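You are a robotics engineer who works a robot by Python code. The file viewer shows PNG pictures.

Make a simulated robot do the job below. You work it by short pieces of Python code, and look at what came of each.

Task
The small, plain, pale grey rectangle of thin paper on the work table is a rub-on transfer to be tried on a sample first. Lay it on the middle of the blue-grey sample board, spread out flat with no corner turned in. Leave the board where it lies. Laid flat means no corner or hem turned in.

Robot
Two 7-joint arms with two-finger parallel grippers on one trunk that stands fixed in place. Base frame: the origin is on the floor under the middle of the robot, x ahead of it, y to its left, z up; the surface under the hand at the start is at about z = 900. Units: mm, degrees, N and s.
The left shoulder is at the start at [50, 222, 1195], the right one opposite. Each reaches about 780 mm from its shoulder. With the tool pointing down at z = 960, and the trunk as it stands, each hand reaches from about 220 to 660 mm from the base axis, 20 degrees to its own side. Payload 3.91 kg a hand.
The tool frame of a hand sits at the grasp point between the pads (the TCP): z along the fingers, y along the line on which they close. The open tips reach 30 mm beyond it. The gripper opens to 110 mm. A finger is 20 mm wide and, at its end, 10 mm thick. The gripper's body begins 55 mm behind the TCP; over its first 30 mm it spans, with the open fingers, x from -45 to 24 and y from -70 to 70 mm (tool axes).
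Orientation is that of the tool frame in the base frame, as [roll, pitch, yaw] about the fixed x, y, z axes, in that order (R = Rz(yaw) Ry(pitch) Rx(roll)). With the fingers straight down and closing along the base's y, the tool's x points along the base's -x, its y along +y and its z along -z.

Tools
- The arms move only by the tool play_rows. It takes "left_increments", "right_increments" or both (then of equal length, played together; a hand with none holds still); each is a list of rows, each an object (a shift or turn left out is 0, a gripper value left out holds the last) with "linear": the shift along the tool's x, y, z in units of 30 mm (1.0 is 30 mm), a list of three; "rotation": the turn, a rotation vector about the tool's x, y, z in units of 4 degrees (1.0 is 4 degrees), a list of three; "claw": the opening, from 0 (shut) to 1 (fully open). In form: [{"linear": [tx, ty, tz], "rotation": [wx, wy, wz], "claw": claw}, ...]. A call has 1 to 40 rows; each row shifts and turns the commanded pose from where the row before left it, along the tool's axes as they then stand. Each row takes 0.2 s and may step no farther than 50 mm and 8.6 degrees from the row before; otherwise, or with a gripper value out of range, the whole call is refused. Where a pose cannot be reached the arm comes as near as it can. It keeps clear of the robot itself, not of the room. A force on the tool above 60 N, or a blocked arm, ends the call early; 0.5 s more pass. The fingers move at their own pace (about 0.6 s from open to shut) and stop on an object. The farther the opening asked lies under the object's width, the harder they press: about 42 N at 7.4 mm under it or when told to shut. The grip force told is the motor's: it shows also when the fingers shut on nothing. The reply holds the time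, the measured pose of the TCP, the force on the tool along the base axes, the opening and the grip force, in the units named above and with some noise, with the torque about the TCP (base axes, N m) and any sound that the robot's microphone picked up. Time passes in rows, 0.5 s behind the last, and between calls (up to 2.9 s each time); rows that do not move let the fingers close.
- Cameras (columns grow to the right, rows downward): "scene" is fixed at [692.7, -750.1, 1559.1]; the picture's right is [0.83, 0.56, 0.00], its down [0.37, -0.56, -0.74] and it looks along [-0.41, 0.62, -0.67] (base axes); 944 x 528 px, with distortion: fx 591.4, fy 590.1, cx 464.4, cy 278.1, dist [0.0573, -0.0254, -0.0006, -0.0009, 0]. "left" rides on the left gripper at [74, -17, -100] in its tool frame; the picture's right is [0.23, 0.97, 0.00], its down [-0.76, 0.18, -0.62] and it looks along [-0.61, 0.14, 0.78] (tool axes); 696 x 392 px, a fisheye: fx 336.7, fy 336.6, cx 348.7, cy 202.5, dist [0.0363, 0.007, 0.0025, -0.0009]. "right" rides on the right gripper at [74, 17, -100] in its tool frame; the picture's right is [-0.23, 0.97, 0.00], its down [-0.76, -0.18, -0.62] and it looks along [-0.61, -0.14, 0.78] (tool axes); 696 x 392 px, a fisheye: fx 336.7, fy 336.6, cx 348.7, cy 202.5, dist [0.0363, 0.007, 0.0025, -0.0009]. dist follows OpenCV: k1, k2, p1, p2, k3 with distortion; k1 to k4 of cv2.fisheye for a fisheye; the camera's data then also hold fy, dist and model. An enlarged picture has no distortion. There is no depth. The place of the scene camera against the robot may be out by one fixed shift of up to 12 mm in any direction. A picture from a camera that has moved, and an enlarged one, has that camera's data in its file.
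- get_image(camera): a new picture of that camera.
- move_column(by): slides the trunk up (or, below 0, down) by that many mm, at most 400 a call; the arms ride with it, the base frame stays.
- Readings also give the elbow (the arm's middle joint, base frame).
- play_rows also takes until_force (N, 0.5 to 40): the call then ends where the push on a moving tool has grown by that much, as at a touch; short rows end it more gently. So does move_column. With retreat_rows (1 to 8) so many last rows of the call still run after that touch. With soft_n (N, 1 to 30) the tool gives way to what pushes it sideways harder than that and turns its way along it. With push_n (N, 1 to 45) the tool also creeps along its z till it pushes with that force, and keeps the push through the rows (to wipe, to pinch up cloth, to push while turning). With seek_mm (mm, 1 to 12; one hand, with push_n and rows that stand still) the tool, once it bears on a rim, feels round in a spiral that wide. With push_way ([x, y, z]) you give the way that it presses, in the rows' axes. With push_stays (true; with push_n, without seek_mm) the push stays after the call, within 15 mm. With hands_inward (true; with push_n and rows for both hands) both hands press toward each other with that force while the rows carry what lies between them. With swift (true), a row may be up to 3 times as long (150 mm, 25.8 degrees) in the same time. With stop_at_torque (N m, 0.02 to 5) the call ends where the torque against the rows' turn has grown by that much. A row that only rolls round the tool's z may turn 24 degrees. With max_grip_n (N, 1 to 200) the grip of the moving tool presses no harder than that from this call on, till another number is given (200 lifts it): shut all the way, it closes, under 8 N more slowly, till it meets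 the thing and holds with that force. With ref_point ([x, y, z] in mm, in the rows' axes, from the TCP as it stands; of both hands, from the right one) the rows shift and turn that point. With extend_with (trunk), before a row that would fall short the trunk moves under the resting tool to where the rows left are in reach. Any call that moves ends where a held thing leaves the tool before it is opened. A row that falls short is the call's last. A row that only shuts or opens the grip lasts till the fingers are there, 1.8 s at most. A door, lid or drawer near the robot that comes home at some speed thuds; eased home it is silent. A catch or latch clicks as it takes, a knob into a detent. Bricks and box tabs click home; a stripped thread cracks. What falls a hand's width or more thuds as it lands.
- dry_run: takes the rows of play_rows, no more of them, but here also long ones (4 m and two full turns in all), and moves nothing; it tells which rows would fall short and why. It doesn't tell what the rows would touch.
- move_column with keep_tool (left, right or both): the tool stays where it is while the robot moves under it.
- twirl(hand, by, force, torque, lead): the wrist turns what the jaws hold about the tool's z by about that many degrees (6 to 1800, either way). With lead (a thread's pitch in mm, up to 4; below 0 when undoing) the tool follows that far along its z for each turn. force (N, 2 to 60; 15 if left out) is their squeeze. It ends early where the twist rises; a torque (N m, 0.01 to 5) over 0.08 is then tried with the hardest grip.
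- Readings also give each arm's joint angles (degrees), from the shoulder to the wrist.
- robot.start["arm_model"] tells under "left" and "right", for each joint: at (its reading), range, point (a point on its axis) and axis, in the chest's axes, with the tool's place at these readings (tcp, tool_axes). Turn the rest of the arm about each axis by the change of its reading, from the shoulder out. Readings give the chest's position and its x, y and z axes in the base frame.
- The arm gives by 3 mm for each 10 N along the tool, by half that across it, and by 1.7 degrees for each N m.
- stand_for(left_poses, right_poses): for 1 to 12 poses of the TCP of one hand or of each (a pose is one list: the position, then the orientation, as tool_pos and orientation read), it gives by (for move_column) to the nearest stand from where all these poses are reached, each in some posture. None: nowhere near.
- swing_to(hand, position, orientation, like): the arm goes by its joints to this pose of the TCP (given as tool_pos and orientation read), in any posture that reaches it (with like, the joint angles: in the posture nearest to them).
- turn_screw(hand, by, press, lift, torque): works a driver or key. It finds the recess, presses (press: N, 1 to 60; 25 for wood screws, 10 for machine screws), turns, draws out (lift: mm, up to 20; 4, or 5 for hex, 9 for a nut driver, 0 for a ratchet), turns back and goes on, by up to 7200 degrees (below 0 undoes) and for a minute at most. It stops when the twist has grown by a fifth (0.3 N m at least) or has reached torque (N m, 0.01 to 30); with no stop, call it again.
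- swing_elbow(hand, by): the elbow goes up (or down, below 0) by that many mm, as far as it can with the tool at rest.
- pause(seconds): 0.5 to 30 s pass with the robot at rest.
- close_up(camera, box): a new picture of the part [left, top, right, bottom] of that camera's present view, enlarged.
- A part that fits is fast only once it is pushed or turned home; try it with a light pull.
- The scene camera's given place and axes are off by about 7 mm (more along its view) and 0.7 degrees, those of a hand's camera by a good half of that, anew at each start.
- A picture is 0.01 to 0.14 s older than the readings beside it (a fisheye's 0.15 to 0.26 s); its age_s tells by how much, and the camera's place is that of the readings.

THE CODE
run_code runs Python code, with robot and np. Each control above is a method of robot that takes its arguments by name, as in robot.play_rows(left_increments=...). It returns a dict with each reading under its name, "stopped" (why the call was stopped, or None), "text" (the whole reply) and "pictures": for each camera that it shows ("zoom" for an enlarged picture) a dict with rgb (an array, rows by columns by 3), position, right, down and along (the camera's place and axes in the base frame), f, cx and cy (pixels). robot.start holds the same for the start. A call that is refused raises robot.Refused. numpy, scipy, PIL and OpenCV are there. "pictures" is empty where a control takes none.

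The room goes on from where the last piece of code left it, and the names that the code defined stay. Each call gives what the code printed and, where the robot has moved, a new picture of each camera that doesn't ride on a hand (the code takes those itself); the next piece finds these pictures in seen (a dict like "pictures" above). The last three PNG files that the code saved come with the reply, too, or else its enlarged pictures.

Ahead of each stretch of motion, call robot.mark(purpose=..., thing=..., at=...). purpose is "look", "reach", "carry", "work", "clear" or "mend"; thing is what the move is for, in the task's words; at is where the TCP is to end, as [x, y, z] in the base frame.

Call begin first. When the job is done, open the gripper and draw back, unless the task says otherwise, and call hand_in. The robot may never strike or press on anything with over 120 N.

Request:
begin()

```text
The code runs in /workdir/runs/start0.
clock: 0.0
left_tool_pos: [340.0, -30.6, 1239.4]
left_orientation: [-179.9, 0.1, -179.8]
left_contact_force: [-0.5, -0.1, -0.6]
left_wrist_torque: [0.01, 0.01, -0.03]
left_grip_width: 109.8
left_finger_force: 0.0
left_joint angles: [122.0, 8.3, -81.7, 87.7, -58.1, 102.6, -94.6]
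left_elbow: [300.3, 246.3, 1354.2]
right_tool_pos: [287.6, -362.2, 1183.1]
right_orientation: [180.0, 0.0, 180.0]
right_contact_force: [0.2, 0.2, 0.3]
right_wrist_torque: [0.01, 0.01, 0.01]
right_grip_width: 110.2
right_finger_force: 0.0
right_joint angles: [7.4, 104.4, 21.9, 119.5, -61.9, 107.1, -144.3]
right_elbow: [58.1, -509.3, 1275.9]
trunk travel left (down, up): [-437.0, 45.0]
chest position: [-0.2, -0.1, 1194.8]
chest axes: [[1.0, 0.0, 0.0], [0.0, 1.0, 0.0], [0.0, 0.0, 1.0]]
at 0 s; pictures: scene
```

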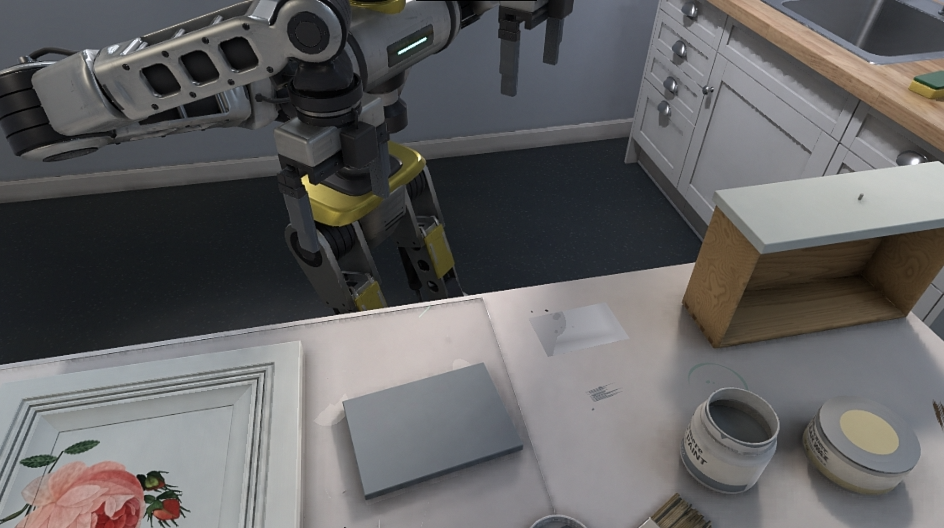

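```python
from PIL import Image
import cv2
print(robot.start.keys())
print(robot.start['arm_model'])
p=robot.start['pictures']['scene']; print({k:v for k,v in p.items() if k!='rgb'})
z=robot.close_up(camera='scene',box=[500,280,660,380]); print(z['text'])
Image.fromarray(z['pictures']['zoom']['rgb']).save('z1.png')
for c in ['left','right']:
    r=robot.get_image(camera=c); print(r['text']); Image.fromarray(r['pictures'][c]['rgb']).save(c+'.png'); globals()['im0'+c]=r['pictures'][c]
print({k:v for k,v in z['pictures']['zoom'].items() if k!='rgb'})
```

```text
dict_keys(['stopped', 'text', 'clock', 'left_tool_pos', 'left_orientation', 'left_contact_force', 'left_wrist_torque', 'left_grip_width', 'left_finger_force', 'left_joint angles', 'left_elbow', 'right_tool_pos', 'right_orientation', 'right_contact_force', 'right_wrist_torque', 'right_grip_width', 'right_finger_force', 'right_joint angles', 'right_elbow', 'trunk travel left (down, up)', 'chest position', 'chest axes', 'pictures', 'arm_model'])
{'left': {'at': [121.99, 8.35, -81.72, 87.67, -58.1, 102.6, -94.58], 'range': [[-66.0, 170.0], [-23.0, 147.0], [-147.0, 147.0], [2.0, 144.0], [-164.0, 164.0], [-115.0, 115.0], [-172.0, 172.0]], 'point': [[50.0, 157.8, 0.0], [50.0, 222.2, 0.0], [124.9, 235.2, 46.8], [300.6, 245.9, 160.0], [324.7, 159.9, 190.5], [340.3, -30.5, 233.5], [340.3, -30.6, 178.5]], 'axis': [[0.0, -1.0, 0.0], [-0.5298, 0.0, 0.8481], [-0.8391, -0.1452, -0.5242], [0.542, -0.1426, -0.8282], [-0.0795, 0.9724, -0.2194], [0.9967, 0.0815, 0.0002], [-0.0003, 0.0012, 1.0]], 'slides': [False, False, False, False, False, False, False], 'tcp': [340.3, -30.7, 43.5], 'tool_axes': [[-1.0, -0.0017, -0.0003], [-0.0017, 1.0, -0.0012], [0.0003, -0.0012, -1.0]]}, 'right': {'at': [7.38, 104.45, 21.93, 119.5, -61.87, 107.09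, -144.31], 'range': [[-66.0, 170.0], [-23.0, 147.0], [-147.0, 147.0], [2.0, 144.0], [-164.0, 164.0], [-115.0, 115.0], [-172.0, 172.0]], 'point': [[50.0, -157.8, 0.0], [50.0, -222.2, 0.0], [47.1, -308.7, 22.1], [57.9, -508.6, 83.2], [137.5, -473.1, 119.3], [289.5, -363.8, 176.9], [289.5, -363.8, 121.9]], 'axis': [[0.0, -1.0, 0.0], [-0.9917, 0.0, -0.1285], [-0.032, -0.9684, 0.2474], [-0.4857, 0.2314, 0.8429], [0.776, 0.558, 0.294], [-0.5838, 0.8119, 0.0001], [0.0, 0.0001, -1.0]], 'slides': [False, False, False, False, False, False, False], 'tcp': [289.5, -363.8, -13.1], 'tool_axes': [[-1.0, -0.0004, 0.0], [-0.0004, 1.0, 0.0001], [0.0, 0.0001, -1.0]]}}
{'position': array([ 692.7, -750.1, 1559.1]), 'right': array([0.8311, 0.5561, 0.    ]), 'down': array([ 0.373 , -0.5574, -0.7418]), 'along': array([-0.4125,  0.6165, -0.6706]), 'f': 591.4, 'cx': 464.4, 'cy': 278.1, 'fy': 590.1, 'dist': array([ 0.0573, -0.0254, -0.0006, -0.0009,  0.    ]), 'model': 'radial', 'age_s': 0.098}
5.23 times; it has an f, cx and cy of its own
taken
taken
{'position': array([ 692.7, -750.1, 1559.1]), 'right': array([0.8311, 0.5561, 0.    ]), 'down': array([ 0.373 , -0.5574, -0.7418]), 'along': array([-0.4125,  0.6165, -0.6706]), 'f': 3092.3, 'cx': -129.9, 'cy': -10.2, 'age_s': 0.098}
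at 0 s; pictures: z1.png, left.png, right.png
```

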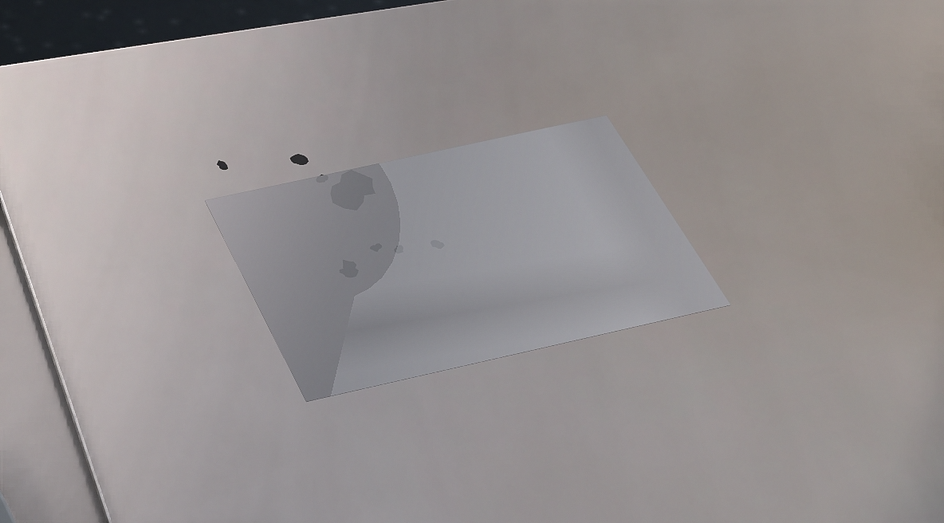

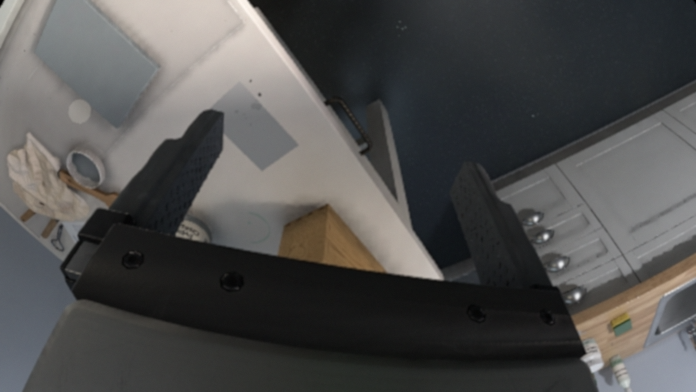

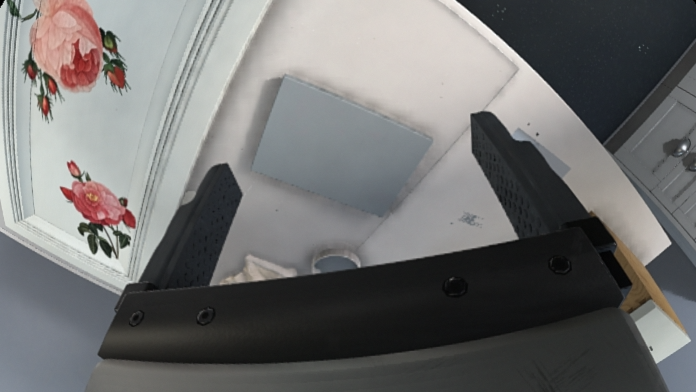

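```python
def cam(p): return {k:v for k,v in p.items() if k!='rgb'}
def zoom(c,box,name):
    z=robot.close_up(camera=c,box=box); p=z['pictures']['zoom']; Image.fromarray(p['rgb']).save(name); print(name,z['text'],cam(p),p['rgb'].shape); return p
zs_paper=z['pictures']['zoom']
zs_board=zoom('scene',[320,350,560,510],'a.png')
zl_paper=zoom('left',[190,65,330,185],'b.png')
zr_board=zoom('right',[230,55,460,235],'c.png')
print(cam(im0left),cam(im0right))
```

```text
a.png 3.29 times; it has an f, cx and cy of its own {'position': array([ 692.7, -750.1, 1559.1]), 'right': array([0.8311, 0.5561, 0.    ]), 'down': array([ 0.373 , -0.5574, -0.7418]), 'along': array([-0.4125,  0.6165, -0.6706]), 'f': 1946.2, 'cx': 551.5, 'cy': -236.2, 'age_s': 0.098} (523, 944, 3)
b.png 4.33 times; it has an f, cx and cy of its own {'position': array([ 266.3,  -48.1, 1339.2]), 'right': array([-2.292e-01,  9.734e-01, -9.000e-04]), 'down': array([0.7607, 0.1797, 0.6236]), 'along': array([ 0.6072,  0.1424, -0.7818]), 'f': 1457.3, 'cx': 777.3, 'cy': 722.9, 'age_s': 0.212} (696, 696, 3)
c.png 2.75 times; it has an f, cx and cy of its own {'position': array([ 215.4, -348.1, 1282.4]), 'right': array([ 2.271e-01,  9.738e-01, -1.000e-04]), 'down': array([ 0.7617, -0.1776,  0.6231]), 'along': array([ 0.6068, -0.1416, -0.7822]), 'f': 925.1, 'cx': 359.8, 'cy': 525.2, 'age_s': 0.164} (696, 696, 3)
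{'position': array([ 266.3,  -48.1, 1339.2]), 'right': array([-2.292e-01,  9.734e-01, -9.000e-04]), 'down': array([0.7607, 0.1797, 0.6236]), 'along': array([ 0.6072,  0.1424, -0.7818]), 'f': 336.7, 'cx': 348.7, 'cy': 202.5, 'fy': 336.6, 'dist': array([ 0.0363,  0.007 ,  0.0025, -0.0009]), 'model': 'fisheye', 'age_s': 0.212} {'position': array([ 215.4, -348.1, 1282.4]), 'right': array([ 2.271e-01,  9.738e-01, -1.000e-04]), 'down': array([ 0.7617, -0.1776,  0.6231]), 'along': array([ 0.6068, -0.1416, -0.7822]), 'f': 336.7, 'cx': 348.7, 'cy': 202.5, 'fy': 336.6, 'dist': array([ 0.0363,  0.007 ,  0.0025, -0.0009]), 'model': 'fisheye', 'age_s': 0.164}
at 0 s; pictures: a.png, b.png, c.png
```

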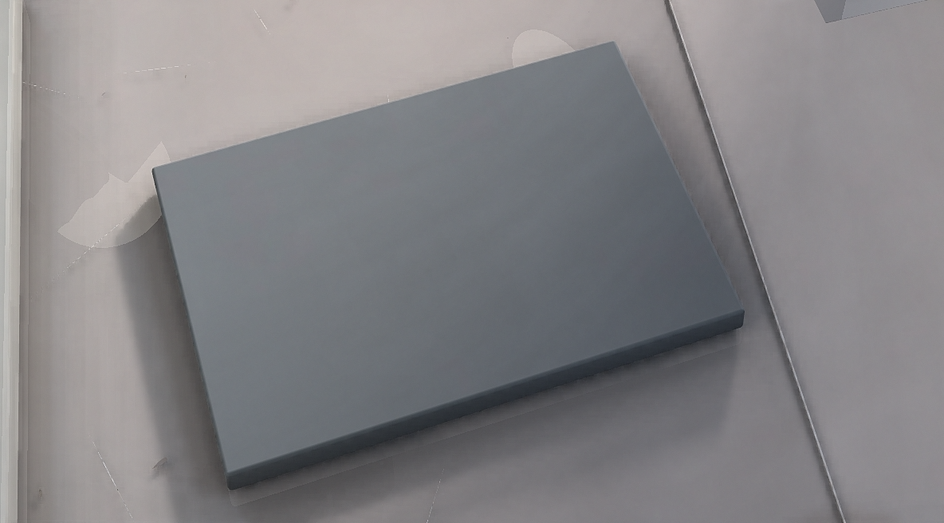

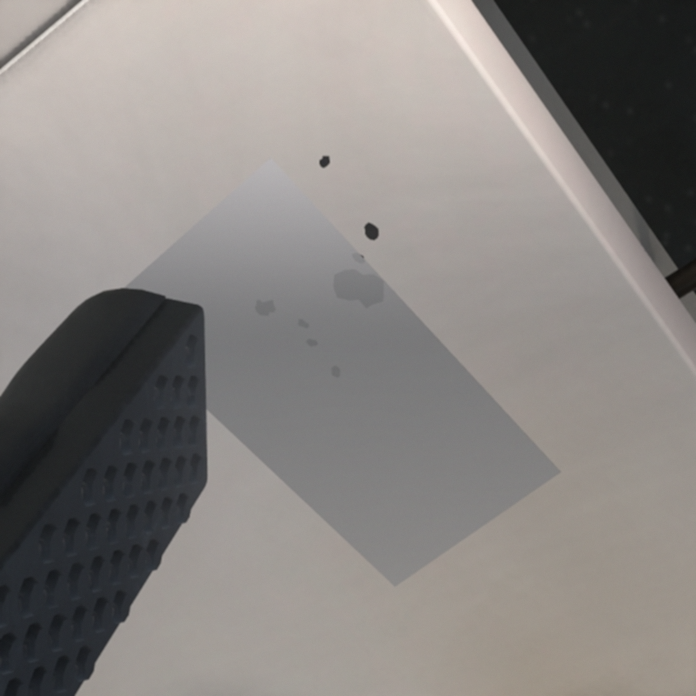

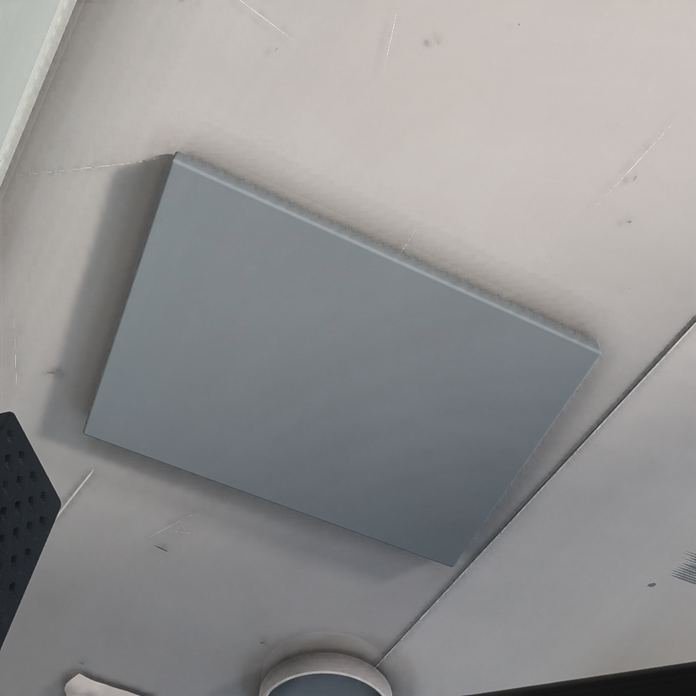

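```python
np.set_printoptions(precision=1,suppress=True)
def ray(p,u,v):
    if 'model' in p:
        K=np.array([[p['f'],0,p['cx']],[0,p['fy'],p['cy']],[0,0,1.]])
        pt=np.array([[[u,v]]],float)
        xy=(cv2.fisheye.undistortPoints(pt,K,np.array(p['dist'],float)) if p['model']=='fisheye' else cv2.undistortPoints(pt,K,np.array(p['dist'],float)))[0,0]
    else: xy=[(u-p['cx'])/p['f'],(v-p['cy'])/p['f']]
    d=xy[0]*np.array(p['right'])+xy[1]*np.array(p['down'])+np.array(p['along'])
    return np.array(p['position'],float),d/np.linalg.norm(d)
def onz(p,u,v,z):
    o,d=ray(p,u,v); return o+d*(z-o[2])/d[2]
def tri(*rs):
    A=np.zeros((3,3));b=np.zeros(3)
    for o,d in rs:
        M=np.eye(3)-np.outer(d,d);A+=M;b+=M@o
    x=np.linalg.solve(A,b)
    return x,[round(float(np.linalg.norm(np.cross(x-o,d))),1) for o,d in rs]
def proj(p,X):
    d=np.array(X,float)-p['position']; c=np.array([d@p['right'],d@p['down'],d@p['along']])
    if 'model' in p:
        K=np.array([[p['f'],0,p['cx']],[0,p['fy'],p['cy']],[0,0,1.]])
        f=cv2.fisheye.projectPoints if p['model']=='fisheye' else cv2.projectPoints
        return f(c.reshape(1,1,3),np.zeros(3),np.zeros(3),K,np.array(p['dist'],float))[0].ravel()
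    return np.array([p['cx']+p['f']*c[0]/c[2],p['cy']+p['f']*c[1]/c[2]])
ps=[(205,201),(607,116),(730,305),(306,402)]
pl=[(271,159),(561,471),(395,586),None]
for a,b in zip(ps,pl):
    print(onz(zs_paper,*a,900), None if b is None else (onz(zl_paper,*b,900),tri(ray(zs_paper,*a),ray(zl_paper,*b))))
for a,b in [((222,165),(324,161)),((299,159),(371,231))]:
    print(tri(ray(zs_paper,*a),ray(zl_paper,*b)))
bs=[(153,169),(614,41),(744,311),(228,473)]
br=[(174,160),(601,352),(453,566),(84,433)]
for a,b in zip(bs,br):
    print(onz(zs_board,*a,912),onz(zr_board,*b,912),tri(ray(zs_board,*a),ray(zr_board,*b)))
```

```text
[ 421.3 -166.5  900. ] (array([ 434.8, -162. ,  900. ]), (array([ 427.7, -164.7,  903.3]), [6.7, 6.7]))
[505.3 -67.1 900. ] (array([518. , -64.5, 900. ]), (array([510. , -67.2, 905.1]), [5.3, 5.3]))
[ 566.1 -119.2  900. ] (array([ 577.8, -116. ,  900. ]), (array([ 570. , -118. ,  903.9]), [5.1, 5.1]))
[ 482.3 -218.5  900. ] None
(array([ 424.6, -149.4,  903.9]), [6.6, 6.6])
(array([ 442.3, -134.6,  904.3]), [6.4, 6.4])
[ 296.6 -446.9  912. ] [ 309.2 -444.3  912. ] (array([ 304.3, -446.4,  919. ]), [5.1, 5.1])
[ 415.4 -287.5  912. ] [ 431.1 -288.1  912. ] (array([ 421.6, -293. ,  924.5]), [3.2, 3.2])
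[ 526.8 -371.2  912. ] [ 540.9 -373.3  912. ] (array([ 530.3, -374.5,  922. ]), [2.4, 2.4])
[ 407.5 -529.4  912. ] [ 418.6 -529.8  912. ] (array([ 412.7, -529.1,  918.8]), [3.4, 3.4])
at 0 s; pictures: none, as the robot has not moved
```

```python
from scipy.spatial.transform import Rotation as Rot, Slerp
last=robot.start
def Rof(o): return Rot.from_euler('xyz',o,degrees=True)
def pose(r=None,h='right'):
    r=r or last
    return np.array(r[h+'_tool_pos'],float),Rof(r[h+'_orientation'])
def mkrows(p0,R0,seq):
    rows=[]
    for p,R,c in seq:
        row={'linear':(R0.inv().apply(np.array(p)-p0)/30).tolist(),'rotation':((R0.inv()*R).as_rotvec(degrees=True)/4).tolist()}
        if c is not None: row['claw']=float(c)
        rows.append(row); p0=np.array(p,float);R0=R
    return rows
def ease(n): 
    t=np.arange(1,n+1)/n; return 0.5-0.5*np.cos(np.pi*t)
def bez(P,s):
    P=[np.array(p,float) for p in P]
    while len(P)>1: P=[a*(1-s)+b*s for a,b in zip(P[:-1],P[1:])]
    return P[0]
def path(P,R0,R1,n,c0=None,c1=None):
    sl=Slerp([0,1],Rot.concatenate([R0,R1]))
    return [(bez(P,s),sl(min(s,1.0)),None if c1 is None else c0+(c1-c0)*s) for s in ease(n)]
def show(r):
    print('stopped',r['stopped'])
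    for k in ['clock','right_tool_pos','right_orientation','right_contact_force','right_wrist_torque','right_grip_width','right_finger_force','right_joint angles','right_elbow']: print(k,r[k])
p0,R0=pose()
Rg=Rof([180,0,139.8])
hov=np.array([481.5,-164.5,985])
rows=mkrows(p0,R0,path([p0,[470,-176,1120],hov],R0,Rg,14,1.0,40/110))
print(robot.dry_run(right_increments=rows)['text'])
print(robot.stand_for(right_poses=[[481,-164,930,180,0,140],[470,-300,1060,180,0,142],[400,-435,945,180,0,143]])['text'])
t=zoom('scene',[535,335,575,365],'a.png')
```

```text
right hand would fall short: row 12, 13 (row 12: joint 1, 2 at its end (1 is at the shoulder); short by 10.0 mm and 1.0 degrees; another posture of the arm reaches the last pose; with extend_with the robot looks for a place from which the rows are in reach)
by: 0.0
a.png 15.20 times; it has an f, cx and cy of its own {'position': array([ 692.7, -750.1, 1559.1]), 'right': array([0.8, 0.6, 0. ]), 'down': array([ 0.4, -0.6, -0.7]), 'along': array([-0.4,  0.6, -0.7]), 'f': 8990.3, 'cx': -903.3, 'cy': -831.8, 'age_s': 0.098} (523, 944, 3)
at 0 s; pictures: scene, a.png
```

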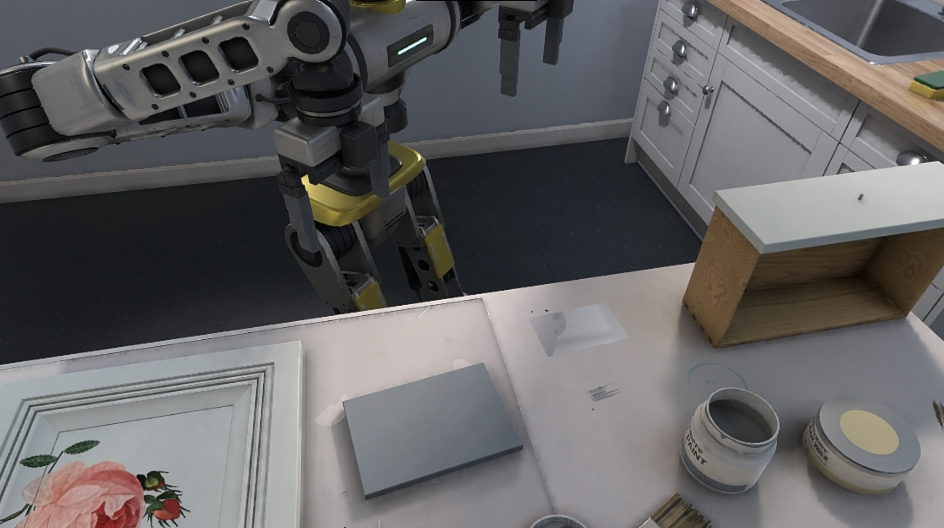

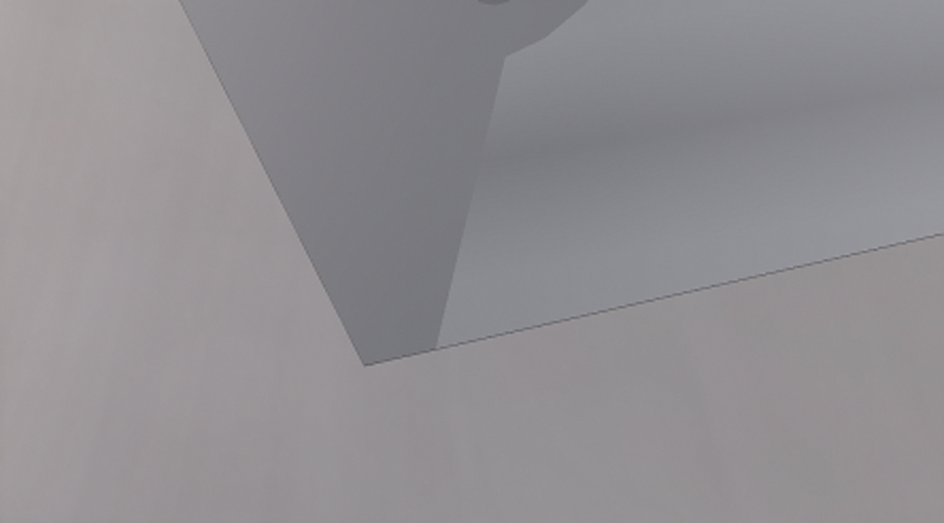

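```python
from scipy.optimize import least_squares
def fk(q,h='right',cz=1194.8):
    m=robot.start['arm_model'][h]
    Rm=np.eye(3);t=np.zeros(3);pts=[]
    for i in range(7):
        a=np.array(m['axis'][i]);a/=np.linalg.norm(a);p=np.array(m['point'][i])
        pts.append(Rm@p+t)
        Ri=Rot.from_rotvec(a*np.radians(q[i]-m['at'][i])).as_matrix()
        t=Rm@(p-Ri@p)+t;Rm=Rm@Ri
    o=np.array([0,0,cz])
    return Rm@np.array(m['tcp'])+t+o,Rm@np.array(m['tool_axes']).T,np.array(pts)+o
q0=np.array(last['right_joint angles'])
print(fk(q0))
def ik(p,R,qi,h='right',cz=1194.8,w=0.02):
    rg=np.array(robot.start['arm_model'][h]['range'])
    def f(q):
        a,b,_=fk(q,h,cz); return np.r_[a-p,3*(R.inv()*Rot.from_matrix(b)).as_rotvec(degrees=True),w*(q-qi)]
    s=least_squares(f,np.clip(qi,rg[:,0]+1,rg[:,1]-1),bounds=(rg[:,0],rg[:,1]))
    return s.x,np.linalg.norm(s.fun[:6])
for cz in [1194.8,1100,1050]:
  for qi in [q0,np.array([60,40,-40,80,-60,80,-100.]),np.array([30,50,-10,80,-60,80,-100.])]:
    q,e=ik(np.array([481,-164,930.]),Rg,qi,cz=cz); print(cz,q,round(e,1),fk(q,cz=cz)[2][3])
for qi in [np.array([60,40,-40,80,-60,80,-100.]),np.array([70,45,-50,70,-70,85,-110.])]:
    q1,e=ik(hov,Rg,qi); print('hover',q1,e)
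    for s in np.linspace(0,1,9):
        a,b,pts=fk(q0+(q1-q0)*s); print(a,Rot.from_matrix(b).as_euler('xyz',degrees=True),pts[3],pts[5])
for P in ([p0,hov],[p0,[330,-320,1030],hov],[p0,[340,-300,1060],[470,-176,1050],hov]):
    print(robot.dry_run(right_increments=mkrows(p0,R0,path(P,R0,Rg,14,1.0,40/110)+[(np.array([481.5,-164.5,928]),Rg,None)]))['text'])
```

```text
(array([ 289.5, -363.9, 1181.5]), array([[-1., -0., -0.],
       [-0.,  1.,  0.],
       [ 0.,  0., -1.]]), array([[  50. , -157.8, 1194.8],
       [  50. , -222.2, 1194.8],
       [  47.1, -308.7, 1216.8],
       [  57.9, -508.7, 1277.7],
       [ 137.5, -473.2, 1313.9],
       [ 289.5, -364. , 1371.5],
       [ 289.5, -363.9, 1316.5]]))
1194.8 [-66.  147.   43.5  99.  -72.6  49.9 -87.3] 28.8 [ 290.8 -372.8 1286.2]
1194.8 [  67.3   35.   -71.5   90.4 -108.5   94.8  -88.3] 0.0 [ 287.4 -377.4 1102.2]
1194.8 [  56.8   30.6  -55.7   90.4 -119.   104.1  -92.4] 0.0 [ 277.5 -359.6 1059.2]
1100 [-66.  147.   59.6  92.5 -69.9  73.1 -88.7] 1.2 [ 290.7 -369.9 1196.1]
1100 [  77.1   35.   -67.9   92.1 -100.4  104.7  -86.1] 0.0 [ 299.7 -377.7 1050.3]
1100 [  67.2   30.3  -53.    92.1 -110.5  114.2  -88.9] 0.0 [ 299.1 -358.4 1008.3]
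1050 [-61.8 147.   62.6  90.6 -66.4  79.5 -90.1] 0.0 [ 282.9 -369.4 1164.3]
1050 [ 82.8  34.  -66.3  90.6 -96.2 109.6 -85.5] 0.0 [ 306.  -373.4 1025.5]
1050 [  77.1   31.5  -57.8   90.6 -101.8  115.   -86.4] 0.0 [ 308.5 -363.2 1001.9]
hover [  72.8   35.3  -69.4   92.  -103.8  100.6  -87. ] 0.008739492732360122
[ 289.5 -363.9 1181.5] [ 180.   -0. -180.] [  57.9 -508.7 1277.7] [ 289.5 -364.  1371.5]
[ 307.  -383.1 1150.5] [173.3  -0.3 167.9] [  59.9 -518.  1232.4] [ 303.3 -405.1 1339.2]
[ 328.9 -386.8 1113.7] [168.2  -3.4 158.4] [  74.4 -519.5 1188.9] [ 324.7 -427.  1299.3]
[ 355.2 -373.5 1076.1] [165.5  -7.6 151.7] [ 100.2 -513.  1151.2] [ 354.1 -426.9 1258.5]
[ 384.1 -344.6 1042.6] [165.4 -11.4 147.1] [ 134.9 -498.9 1122.4] [ 388.6 -404.4 1222.9]
[ 412.8 -303.7 1016.1] [167.6 -13.3 144. ] [ 175.3 -477.6 1104.9] [ 423.4 -361.8 1196.7]
[ 438.8 -256.3  997.9] [171.5 -12.4 141.9] [ 217.9 -449.8 1099.9] [ 453.1 -303.4 1181.4]
[ 461.3 -208.1  987.6] [175.9  -8.  140.5] [ 258.8 -416.6 1107.5] [ 473.1 -235.4 1175.3]
[ 481.5 -164.5  985. ] [180.   -0.  139.8] [ 294.4 -379.  1126.4] [ 481.5 -164.5 1175. ]
hover [  74.9   35.9  -72.4   92.  -102.    98.8  -86.6] 0.009280810549648131
[ 289.5 -363.9 1181.5] [ 180.   -0. -180.] [  57.9 -508.7 1277.7] [ 289.5 -364.  1371.5]
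[ 307.  -382.4 1150.3] [173.   -0.4 167.8] [  59.7 -518.  1232.6] [ 303.4 -405.2 1338.9]
[ 329.1 -385.2 1113.4] [167.7  -3.6 158.4] [  74.3 -519.5 1189.6] [ 325.  -426.9 1298.7]
[ 355.7 -370.9 1076.1] [165.   -7.9 151.7] [ 100.3 -513.2 1152.4] [ 354.7 -426.2 1257.8]
[ 384.7 -341.1 1042.9] [164.9 -11.8 147.2] [ 135.4 -499.3 1124.6] [ 389.4 -403.  1222.4]
[ 413.2 -299.7 1016.7] [167.2 -13.7 144.2] [ 176.2 -478.3 1108.3] [ 424.2 -359.7 1196.7]
[ 438.9 -252.5  998.6] [171.1 -12.8 142.1] [ 219.  -451.  1104.8] [ 453.6 -301.1 1181.7]
[ 461.1 -205.6  988.1] [175.7  -8.3 140.6] [ 259.8 -418.3 1114.1] [ 473.2 -233.7 1175.7]
[ 481.5 -164.5  985. ] [180.   -0.  139.8] [ 295.1 -381.4 1134.9] [ 481.5 -164.5 1175. ]
right hand would fall short: row 13, 14, 15 (row 13: joint 1, 2 at its end (1 is at the shoulder); short by 11.0 mm and 1.0 degrees; another posture of the arm reaches the last pose; with extend_with the robot looks for a place from which the rows are in reach)
right hand would fall short: row 13, 14, 15 (row 13: joint 1, 2 at its end (1 is at the shoulder); short by 9.0 mm and 1.0 degrees; another posture of the arm reaches the last pose; with extend_with the robot looks for a place from which the rows are in reach)
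right hand would fall short: row 12, 13, 14, 15 (row 12: joint 1, 2 at its end (1 is at the shoulder); short by 8.0 mm and 1.0 degrees; another posture of the arm reaches the last pose; with extend_with the robot looks for a place from which the rows are in reach)
at 0 s; pictures: scene
```

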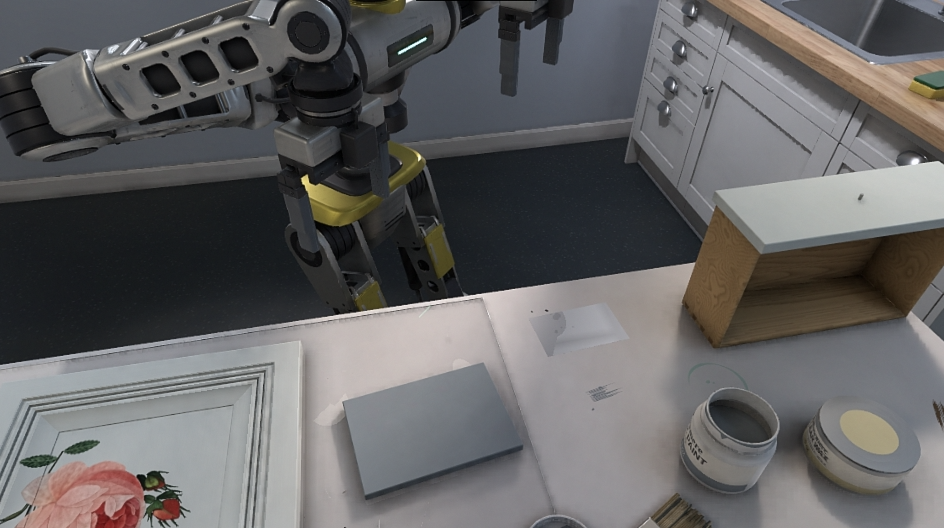

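```python
hov=np.array([481.5,-164.5,1005])
robot.mark(purpose='reach',thing='rub-on transfer paper',at=hov.tolist())
last=robot.swing_to(hand='right',position=hov.tolist(),orientation=[180,0,139.8],like=[75,35.5,-70,92,-102,101,-87])
show(last)
im1=robot.get_image(camera='right')['pictures']['right']; Image.fromarray(im1['rgb']).resize((1392,784),Image.LANCZOS).save('a.png')
```

```text
stopped None
clock 3.3
right_tool_pos [481.6, -164.3, 1006.0]
right_orientation [-179.9, -0.2, 139.8]
right_contact_force [0.2, 0.6, -0.5]
right_wrist_torque [0.0, -0.03, 0.0]
right_grip_width 110.2
right_finger_force 0.0
right_joint angles [75.9, 35.3, -70.0, 91.7, -101.2, 101.9, -86.6]
right_elbow [298.9, -380.9, 1138.6]
at 3 s; pictures: scene, a.png
```

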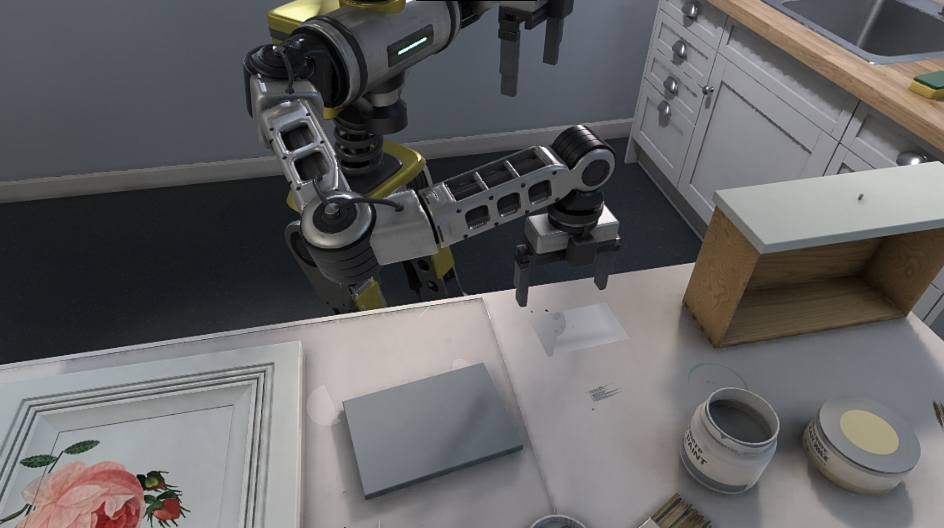

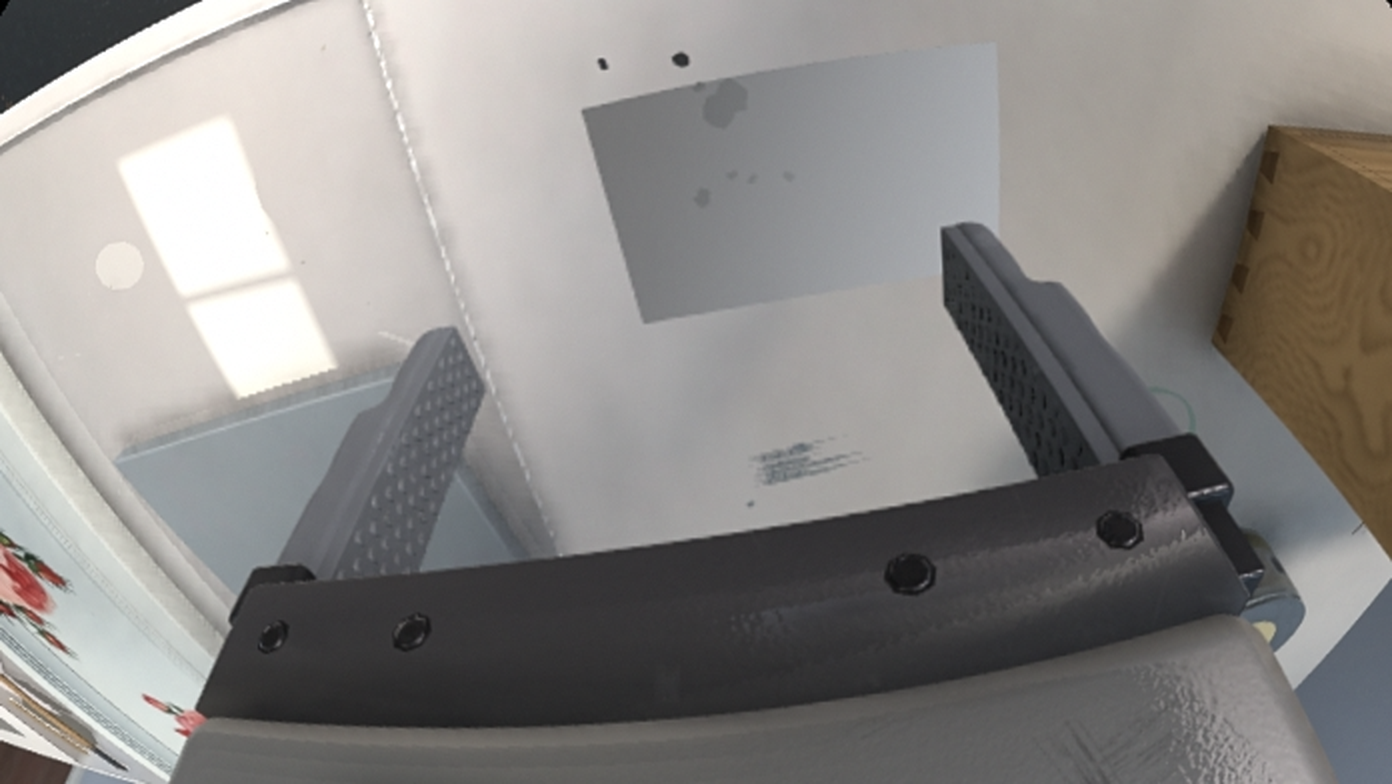

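```python
r1=last
for uv in [(582,109),(996,42),(644,324)]:
    print(onz(im1,uv[0]/2-.25,uv[1]/2-.25,900),onz(im1,uv[0]/2-.25,uv[1]/2-.25,904))
p,R=pose()
for x in (10,-10):
    for y in (-55,55):
        X=p+R.apply([x,y,30]); print(x,y,proj(im1,X)*2,proj(seen['scene'],X))
z1=zoom('right',[190,10,510,220],'a.png')
zs1=zoom('scene',[495,240,655,370],'b.png')
for x in (10,-10):
    for y in (-55,55):
        X=p+R.apply([x,y,30]); print(x,y,proj(z1,X),proj(zs1,X))
```

```text
[ 437.  -164.3  900. ] [ 437.  -163.1  904. ]
[522.1 -68.6 900. ] [520.5 -69.3 904. ]
[ 496.1 -217.2  900. ] [ 495. -215.  904.]
10 -55 [457.6 320.1] [531.4 299.9]
10 55 [941.1 219.7] [602.9 285.4]
-10 -55 [490.8 386.9] [536.6 309.6]
-10 55 [944.2 299.5] [609.1 294.6]
a.png 1.81 times; it has an f, cx and cy of its own {'position': array([ 437.1, -104.1, 1105.1]), 'right': array([ 0.8,  0.6, -0. ]), 'down': array([ 0.5, -0.6,  0.6]), 'along': array([ 0.4, -0.5, -0.8]), 'f': 610.9, 'cx': 344.6, 'cy': 540.4, 'age_s': 0.172} (696, 696, 3)
b.png 4.02 times; it has an f, cx and cy of its own {'position': array([ 692.7, -750.1, 1559.1]), 'right': array([0.8, 0.6, 0. ]), 'down': array([ 0.4, -0.6, -0.7]), 'along': array([-0.4,  0.6, -0.7]), 'f': 2376.6, 'cx': 29.5, 'cy': 153.3, 'age_s': 0.04} (523, 944, 3)
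10 -55 [117.4 459.9] [298.8 241.1]
10 55 [580.2 361.2] [584.6 182.8]
-10 -55 [151.7 523.5] [319.4 280.1]
-10 55 [579.6 439.9] [609.5 219.8]
at 3 s; pictures: a.png, b.png
```

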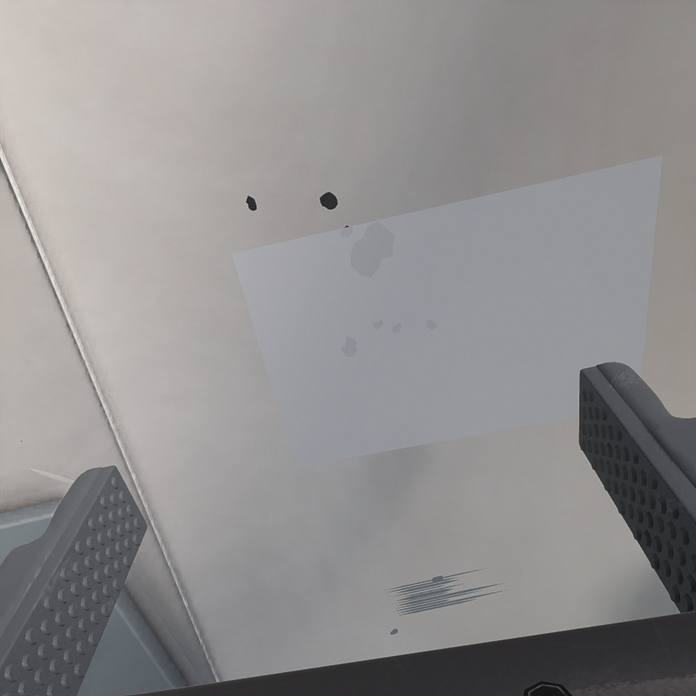

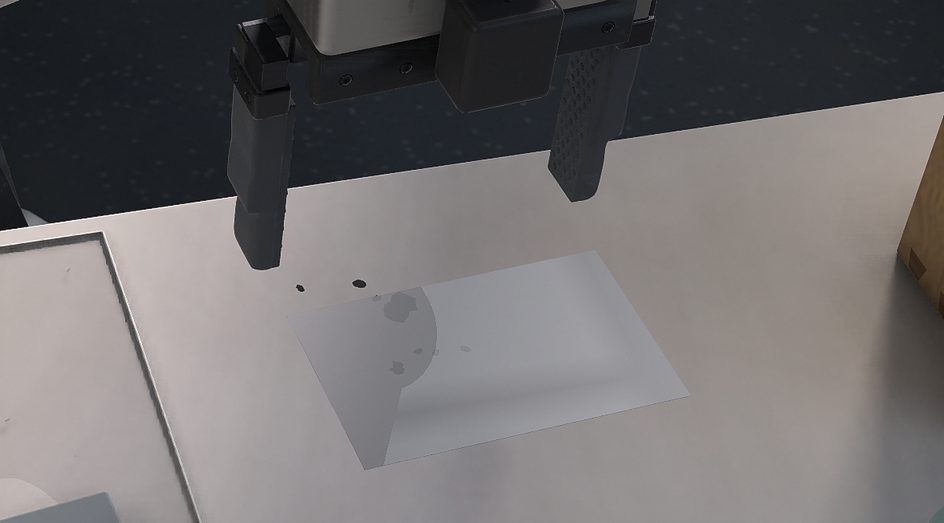

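```python
u=np.array([np.cos(np.radians(49)),np.sin(np.radians(49)),0])
E=np.array([465.6,-189.9,0])
G=E+28*u
Rg=Rof([180,0,139])
p0,R0=pose()
robot.mark(purpose='reach',thing='rub-on transfer paper',at=[G[0],G[1],930])
seq=path([p0,G+[0,0,975],G+[0,0,940]],R0,Rg,6,1.0,40/110)
last=robot.play_rows(right_increments=mkrows(p0,R0,seq)); show(last)
last=robot.play_rows(right_increments=[{'linear':[0,0,2/30]}]*8,until_force=2.5); show(last)
def views(sb=[495,260,655,380],rb=[170,20,560,260]):
    a=robot.close_up(camera='right',box=rb)['pictures']['zoom']; Image.fromarray(a['rgb']).save('a.png')
    b=robot.close_up(camera='scene',box=sb)['pictures']['zoom']; Image.fromarray(b['rgb']).save('b.png')
    return a,b
za,zb=views()
```

```text
stopped None
clock 4.8
right_tool_pos [484.1, -169.6, 938.7]
right_orientation [-180.0, 0.1, 139.1]
right_contact_force [-1.1, -0.9, 0.3]
right_wrist_torque [-0.01, 0.0, 0.03]
right_grip_width 40.1
right_finger_force 0.1
right_joint angles [69.5, 36.1, -73.3, 90.5, -106.6, 94.3, -87.8]
right_elbow [287.3, -380.6, 1112.6]
stopped stopped in row 7 (right hand): the force on the tool changed by as much as was asked; the commanded pose now lies on the row's line, as far along as the tool got
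clock 6.8
right_tool_pos [484.5, -169.5, 929.6]
right_orientation [179.9, 0.2, 139.1]
right_contact_force [0.2, -0.2, -0.1]
right_wrist_torque [0.02, 0.03, -0.01]
right_grip_width 40.1
right_finger_force 0.0
right_joint angles [68.8, 35.7, -73.8, 89.6, -107.3, 93.1, -88.2]
right_elbow [287.8, -381.7, 1109.1]
at 7 s; pictures: scene, a.png, b.png
```

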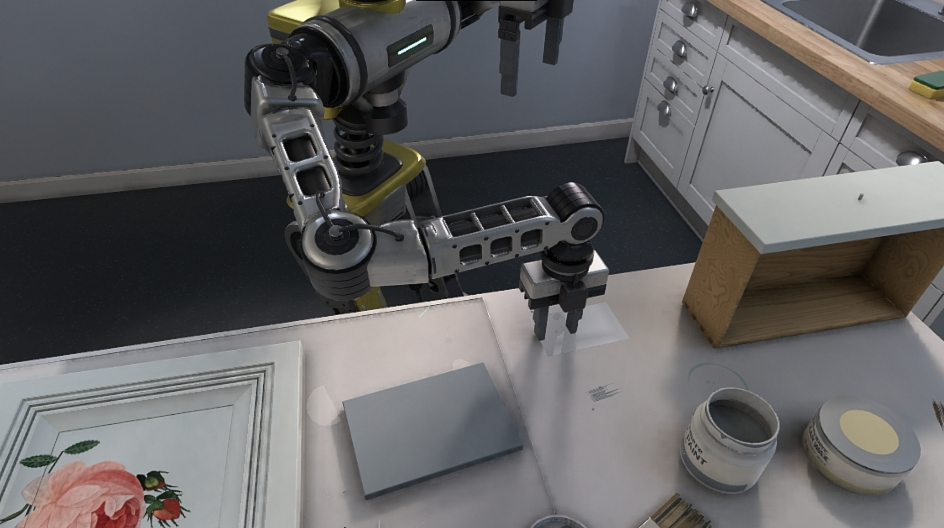

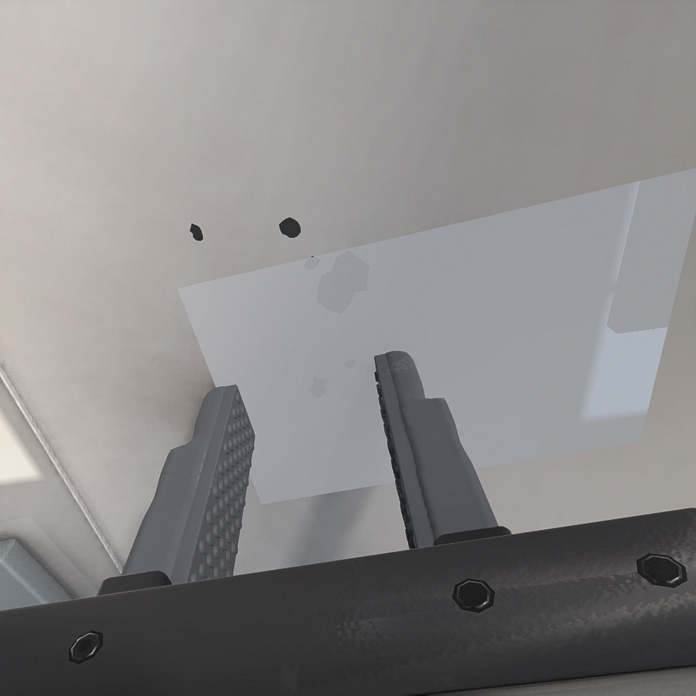

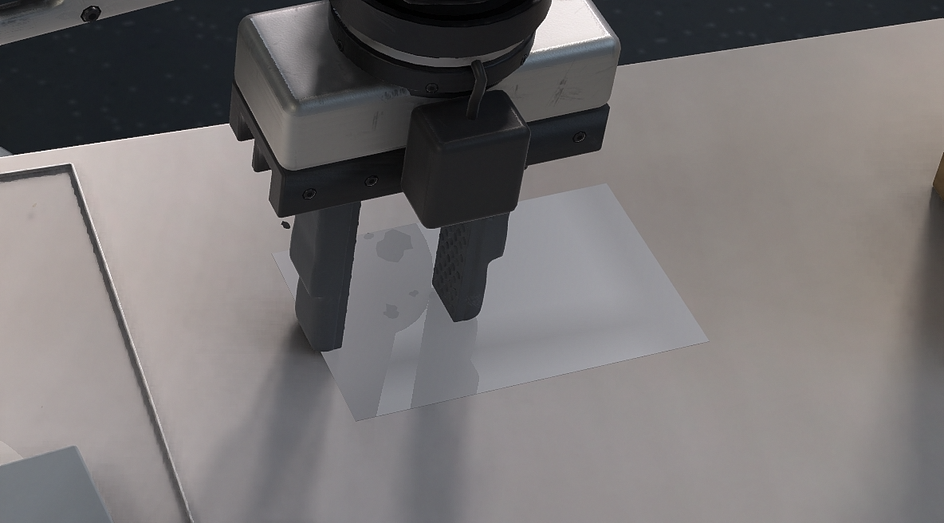

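```python
robot.mark(purpose='work',thing='rub-on transfer paper',at=[484.3,-169.3,929.5])
rows=[{}]*4+[{'claw':c/110} for c in (32,24,16,8,0)]+[{}]
last=robot.play_rows(right_increments=rows,push_n=5,max_grip_n=20); show(last); print(last['text'])
za,zb=views()
```

```text
stopped None
clock 10.5
right_tool_pos [485.3, -167.8, 928.9]
right_orientation [-180.0, 0.2, 139.1]
right_contact_force [-0.6, 0.6, 6.0]
right_wrist_torque [0.01, 0.06, 0.01]
right_grip_width 1.7
right_finger_force 21.1
right_joint angles [68.8, 35.5, -73.9, 89.3, -107.3, 93.1, -88.3]
right_elbow [287.9, -380.5, 1105.6]
clock: 10.5
left_tool_pos: [339.6, -30.5, 1239.5]
left_orientation: [-179.9, 0.1, -179.8]
left_contact_force: [0.2, -0.7, -0.2]
left_mean force: [0.12, -0.04, 0.07]
left_wrist_torque: [-0.03, -0.01, 0.01]
left_grip_width: 109.8
left_finger_force: 0.1
left_joint angles: [122.0, 8.3, -81.7, 87.7, -58.1, 102.6, -94.6]
left_elbow: [300.3, 246.3, 1354.2]
right_tool_pos: [485.3, -167.8, 928.9]
right_orientation: [-180.0, 0.2, 139.1]
right_contact_force: [-0.6, 0.6, 6.0]
right_mean force: [-0.46, -0.3, 4.9]
right_wrist_torque: [0.01, 0.06, 0.01]
right_grip_width: 1.7
right_finger_force: 21.1
right_joint angles: [68.8, 35.5, -73.9, 89.3, -107.3, 93.1, -88.3]
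right_elbow: [287.9, -380.5, 1105.6]
right joints allow a turn about the tool's z of: [270.0, -80.0]
trunk travel left (down, up): [-437.0, 45.0]
chest position: [-0.6, 0.0, 1194.8]
chest axes: [[1.0, 0.0, 0.0005], [0.0, 1.0, -0.0001], [-0.0005, 0.0001, 1.0]]
at 11 s; pictures: scene, a.png, b.png
```

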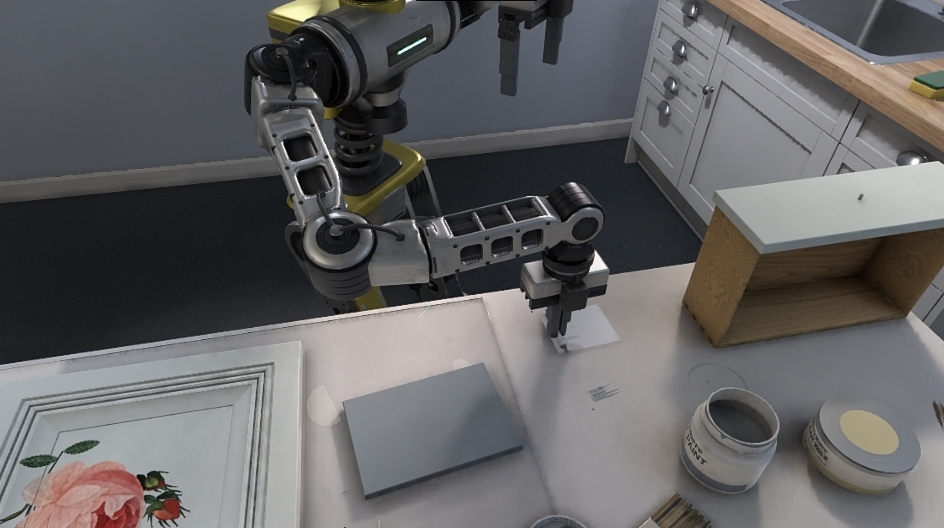

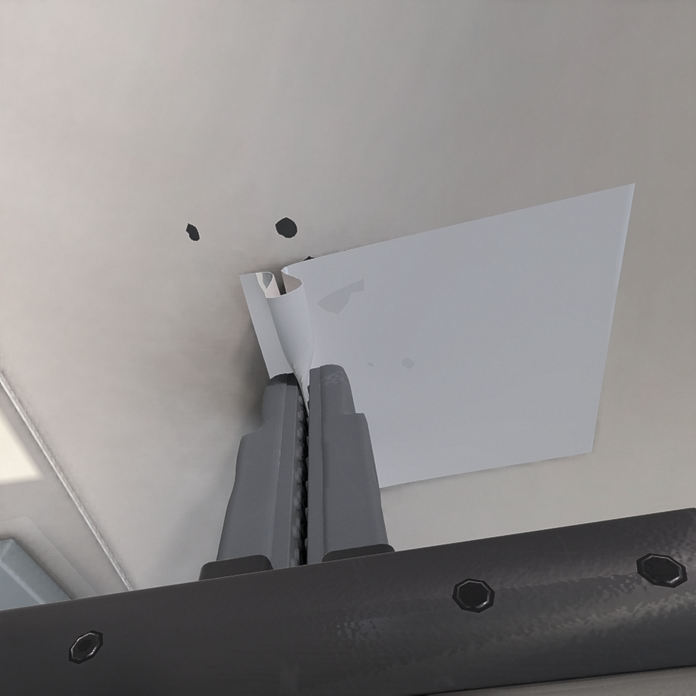

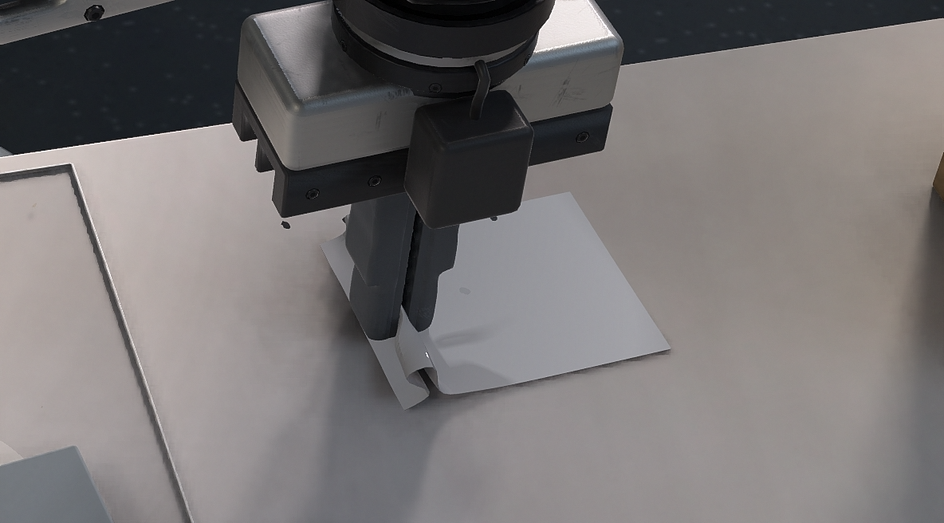

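```python
ub=np.array([np.cos(np.radians(52.5)),np.sin(np.radians(52.5)),0])
Bc=np.array([422,-408.5,0])
Rb=Rof([180,0,142.5])
p0,R0=pose()
pre=Bc+25*ub+[0,0,1045]
seq=path([p0,p0+[0,0,110],p0+[-15,-40,125],pre+50*ub+[0,0,15],pre],R0,Rb,16)
rows=mkrows(p0,R0,seq)
d=robot.dry_run(right_increments=rows); print(d['text'])
if 'fall short' not in d['text'] or 'no row' in d['text']:
    robot.mark(purpose='carry',thing='rub-on transfer paper',at=pre.tolist())
    last=robot.play_rows(right_increments=rows); show(last)
    za,zb=views(sb=[320,290,560,510],rb=[130,0,560,290])
    im2=robot.get_image(camera='right')['pictures']['right']; Image.fromarray(im2['rgb']).resize((1392,784),Image.LANCZOS).save('c.png')
```

```text
every row is in reach
stopped None
clock 14.0
right_tool_pos [434.9, -389.2, 1040.6]
right_orientation [180.0, 0.3, 142.1]
right_contact_force [0.1, -0.2, 0.3]
right_wrist_torque [-0.02, -0.03, -0.02]
right_grip_width 1.7
right_finger_force 21.5
right_joint angles [77.6, 69.3, -67.7, 96.1, -93.4, 100.9, -116.6]
right_elbow [169.5, -491.6, 1179.4]
at 14 s; pictures: scene, a.png, b.png, c.png
```

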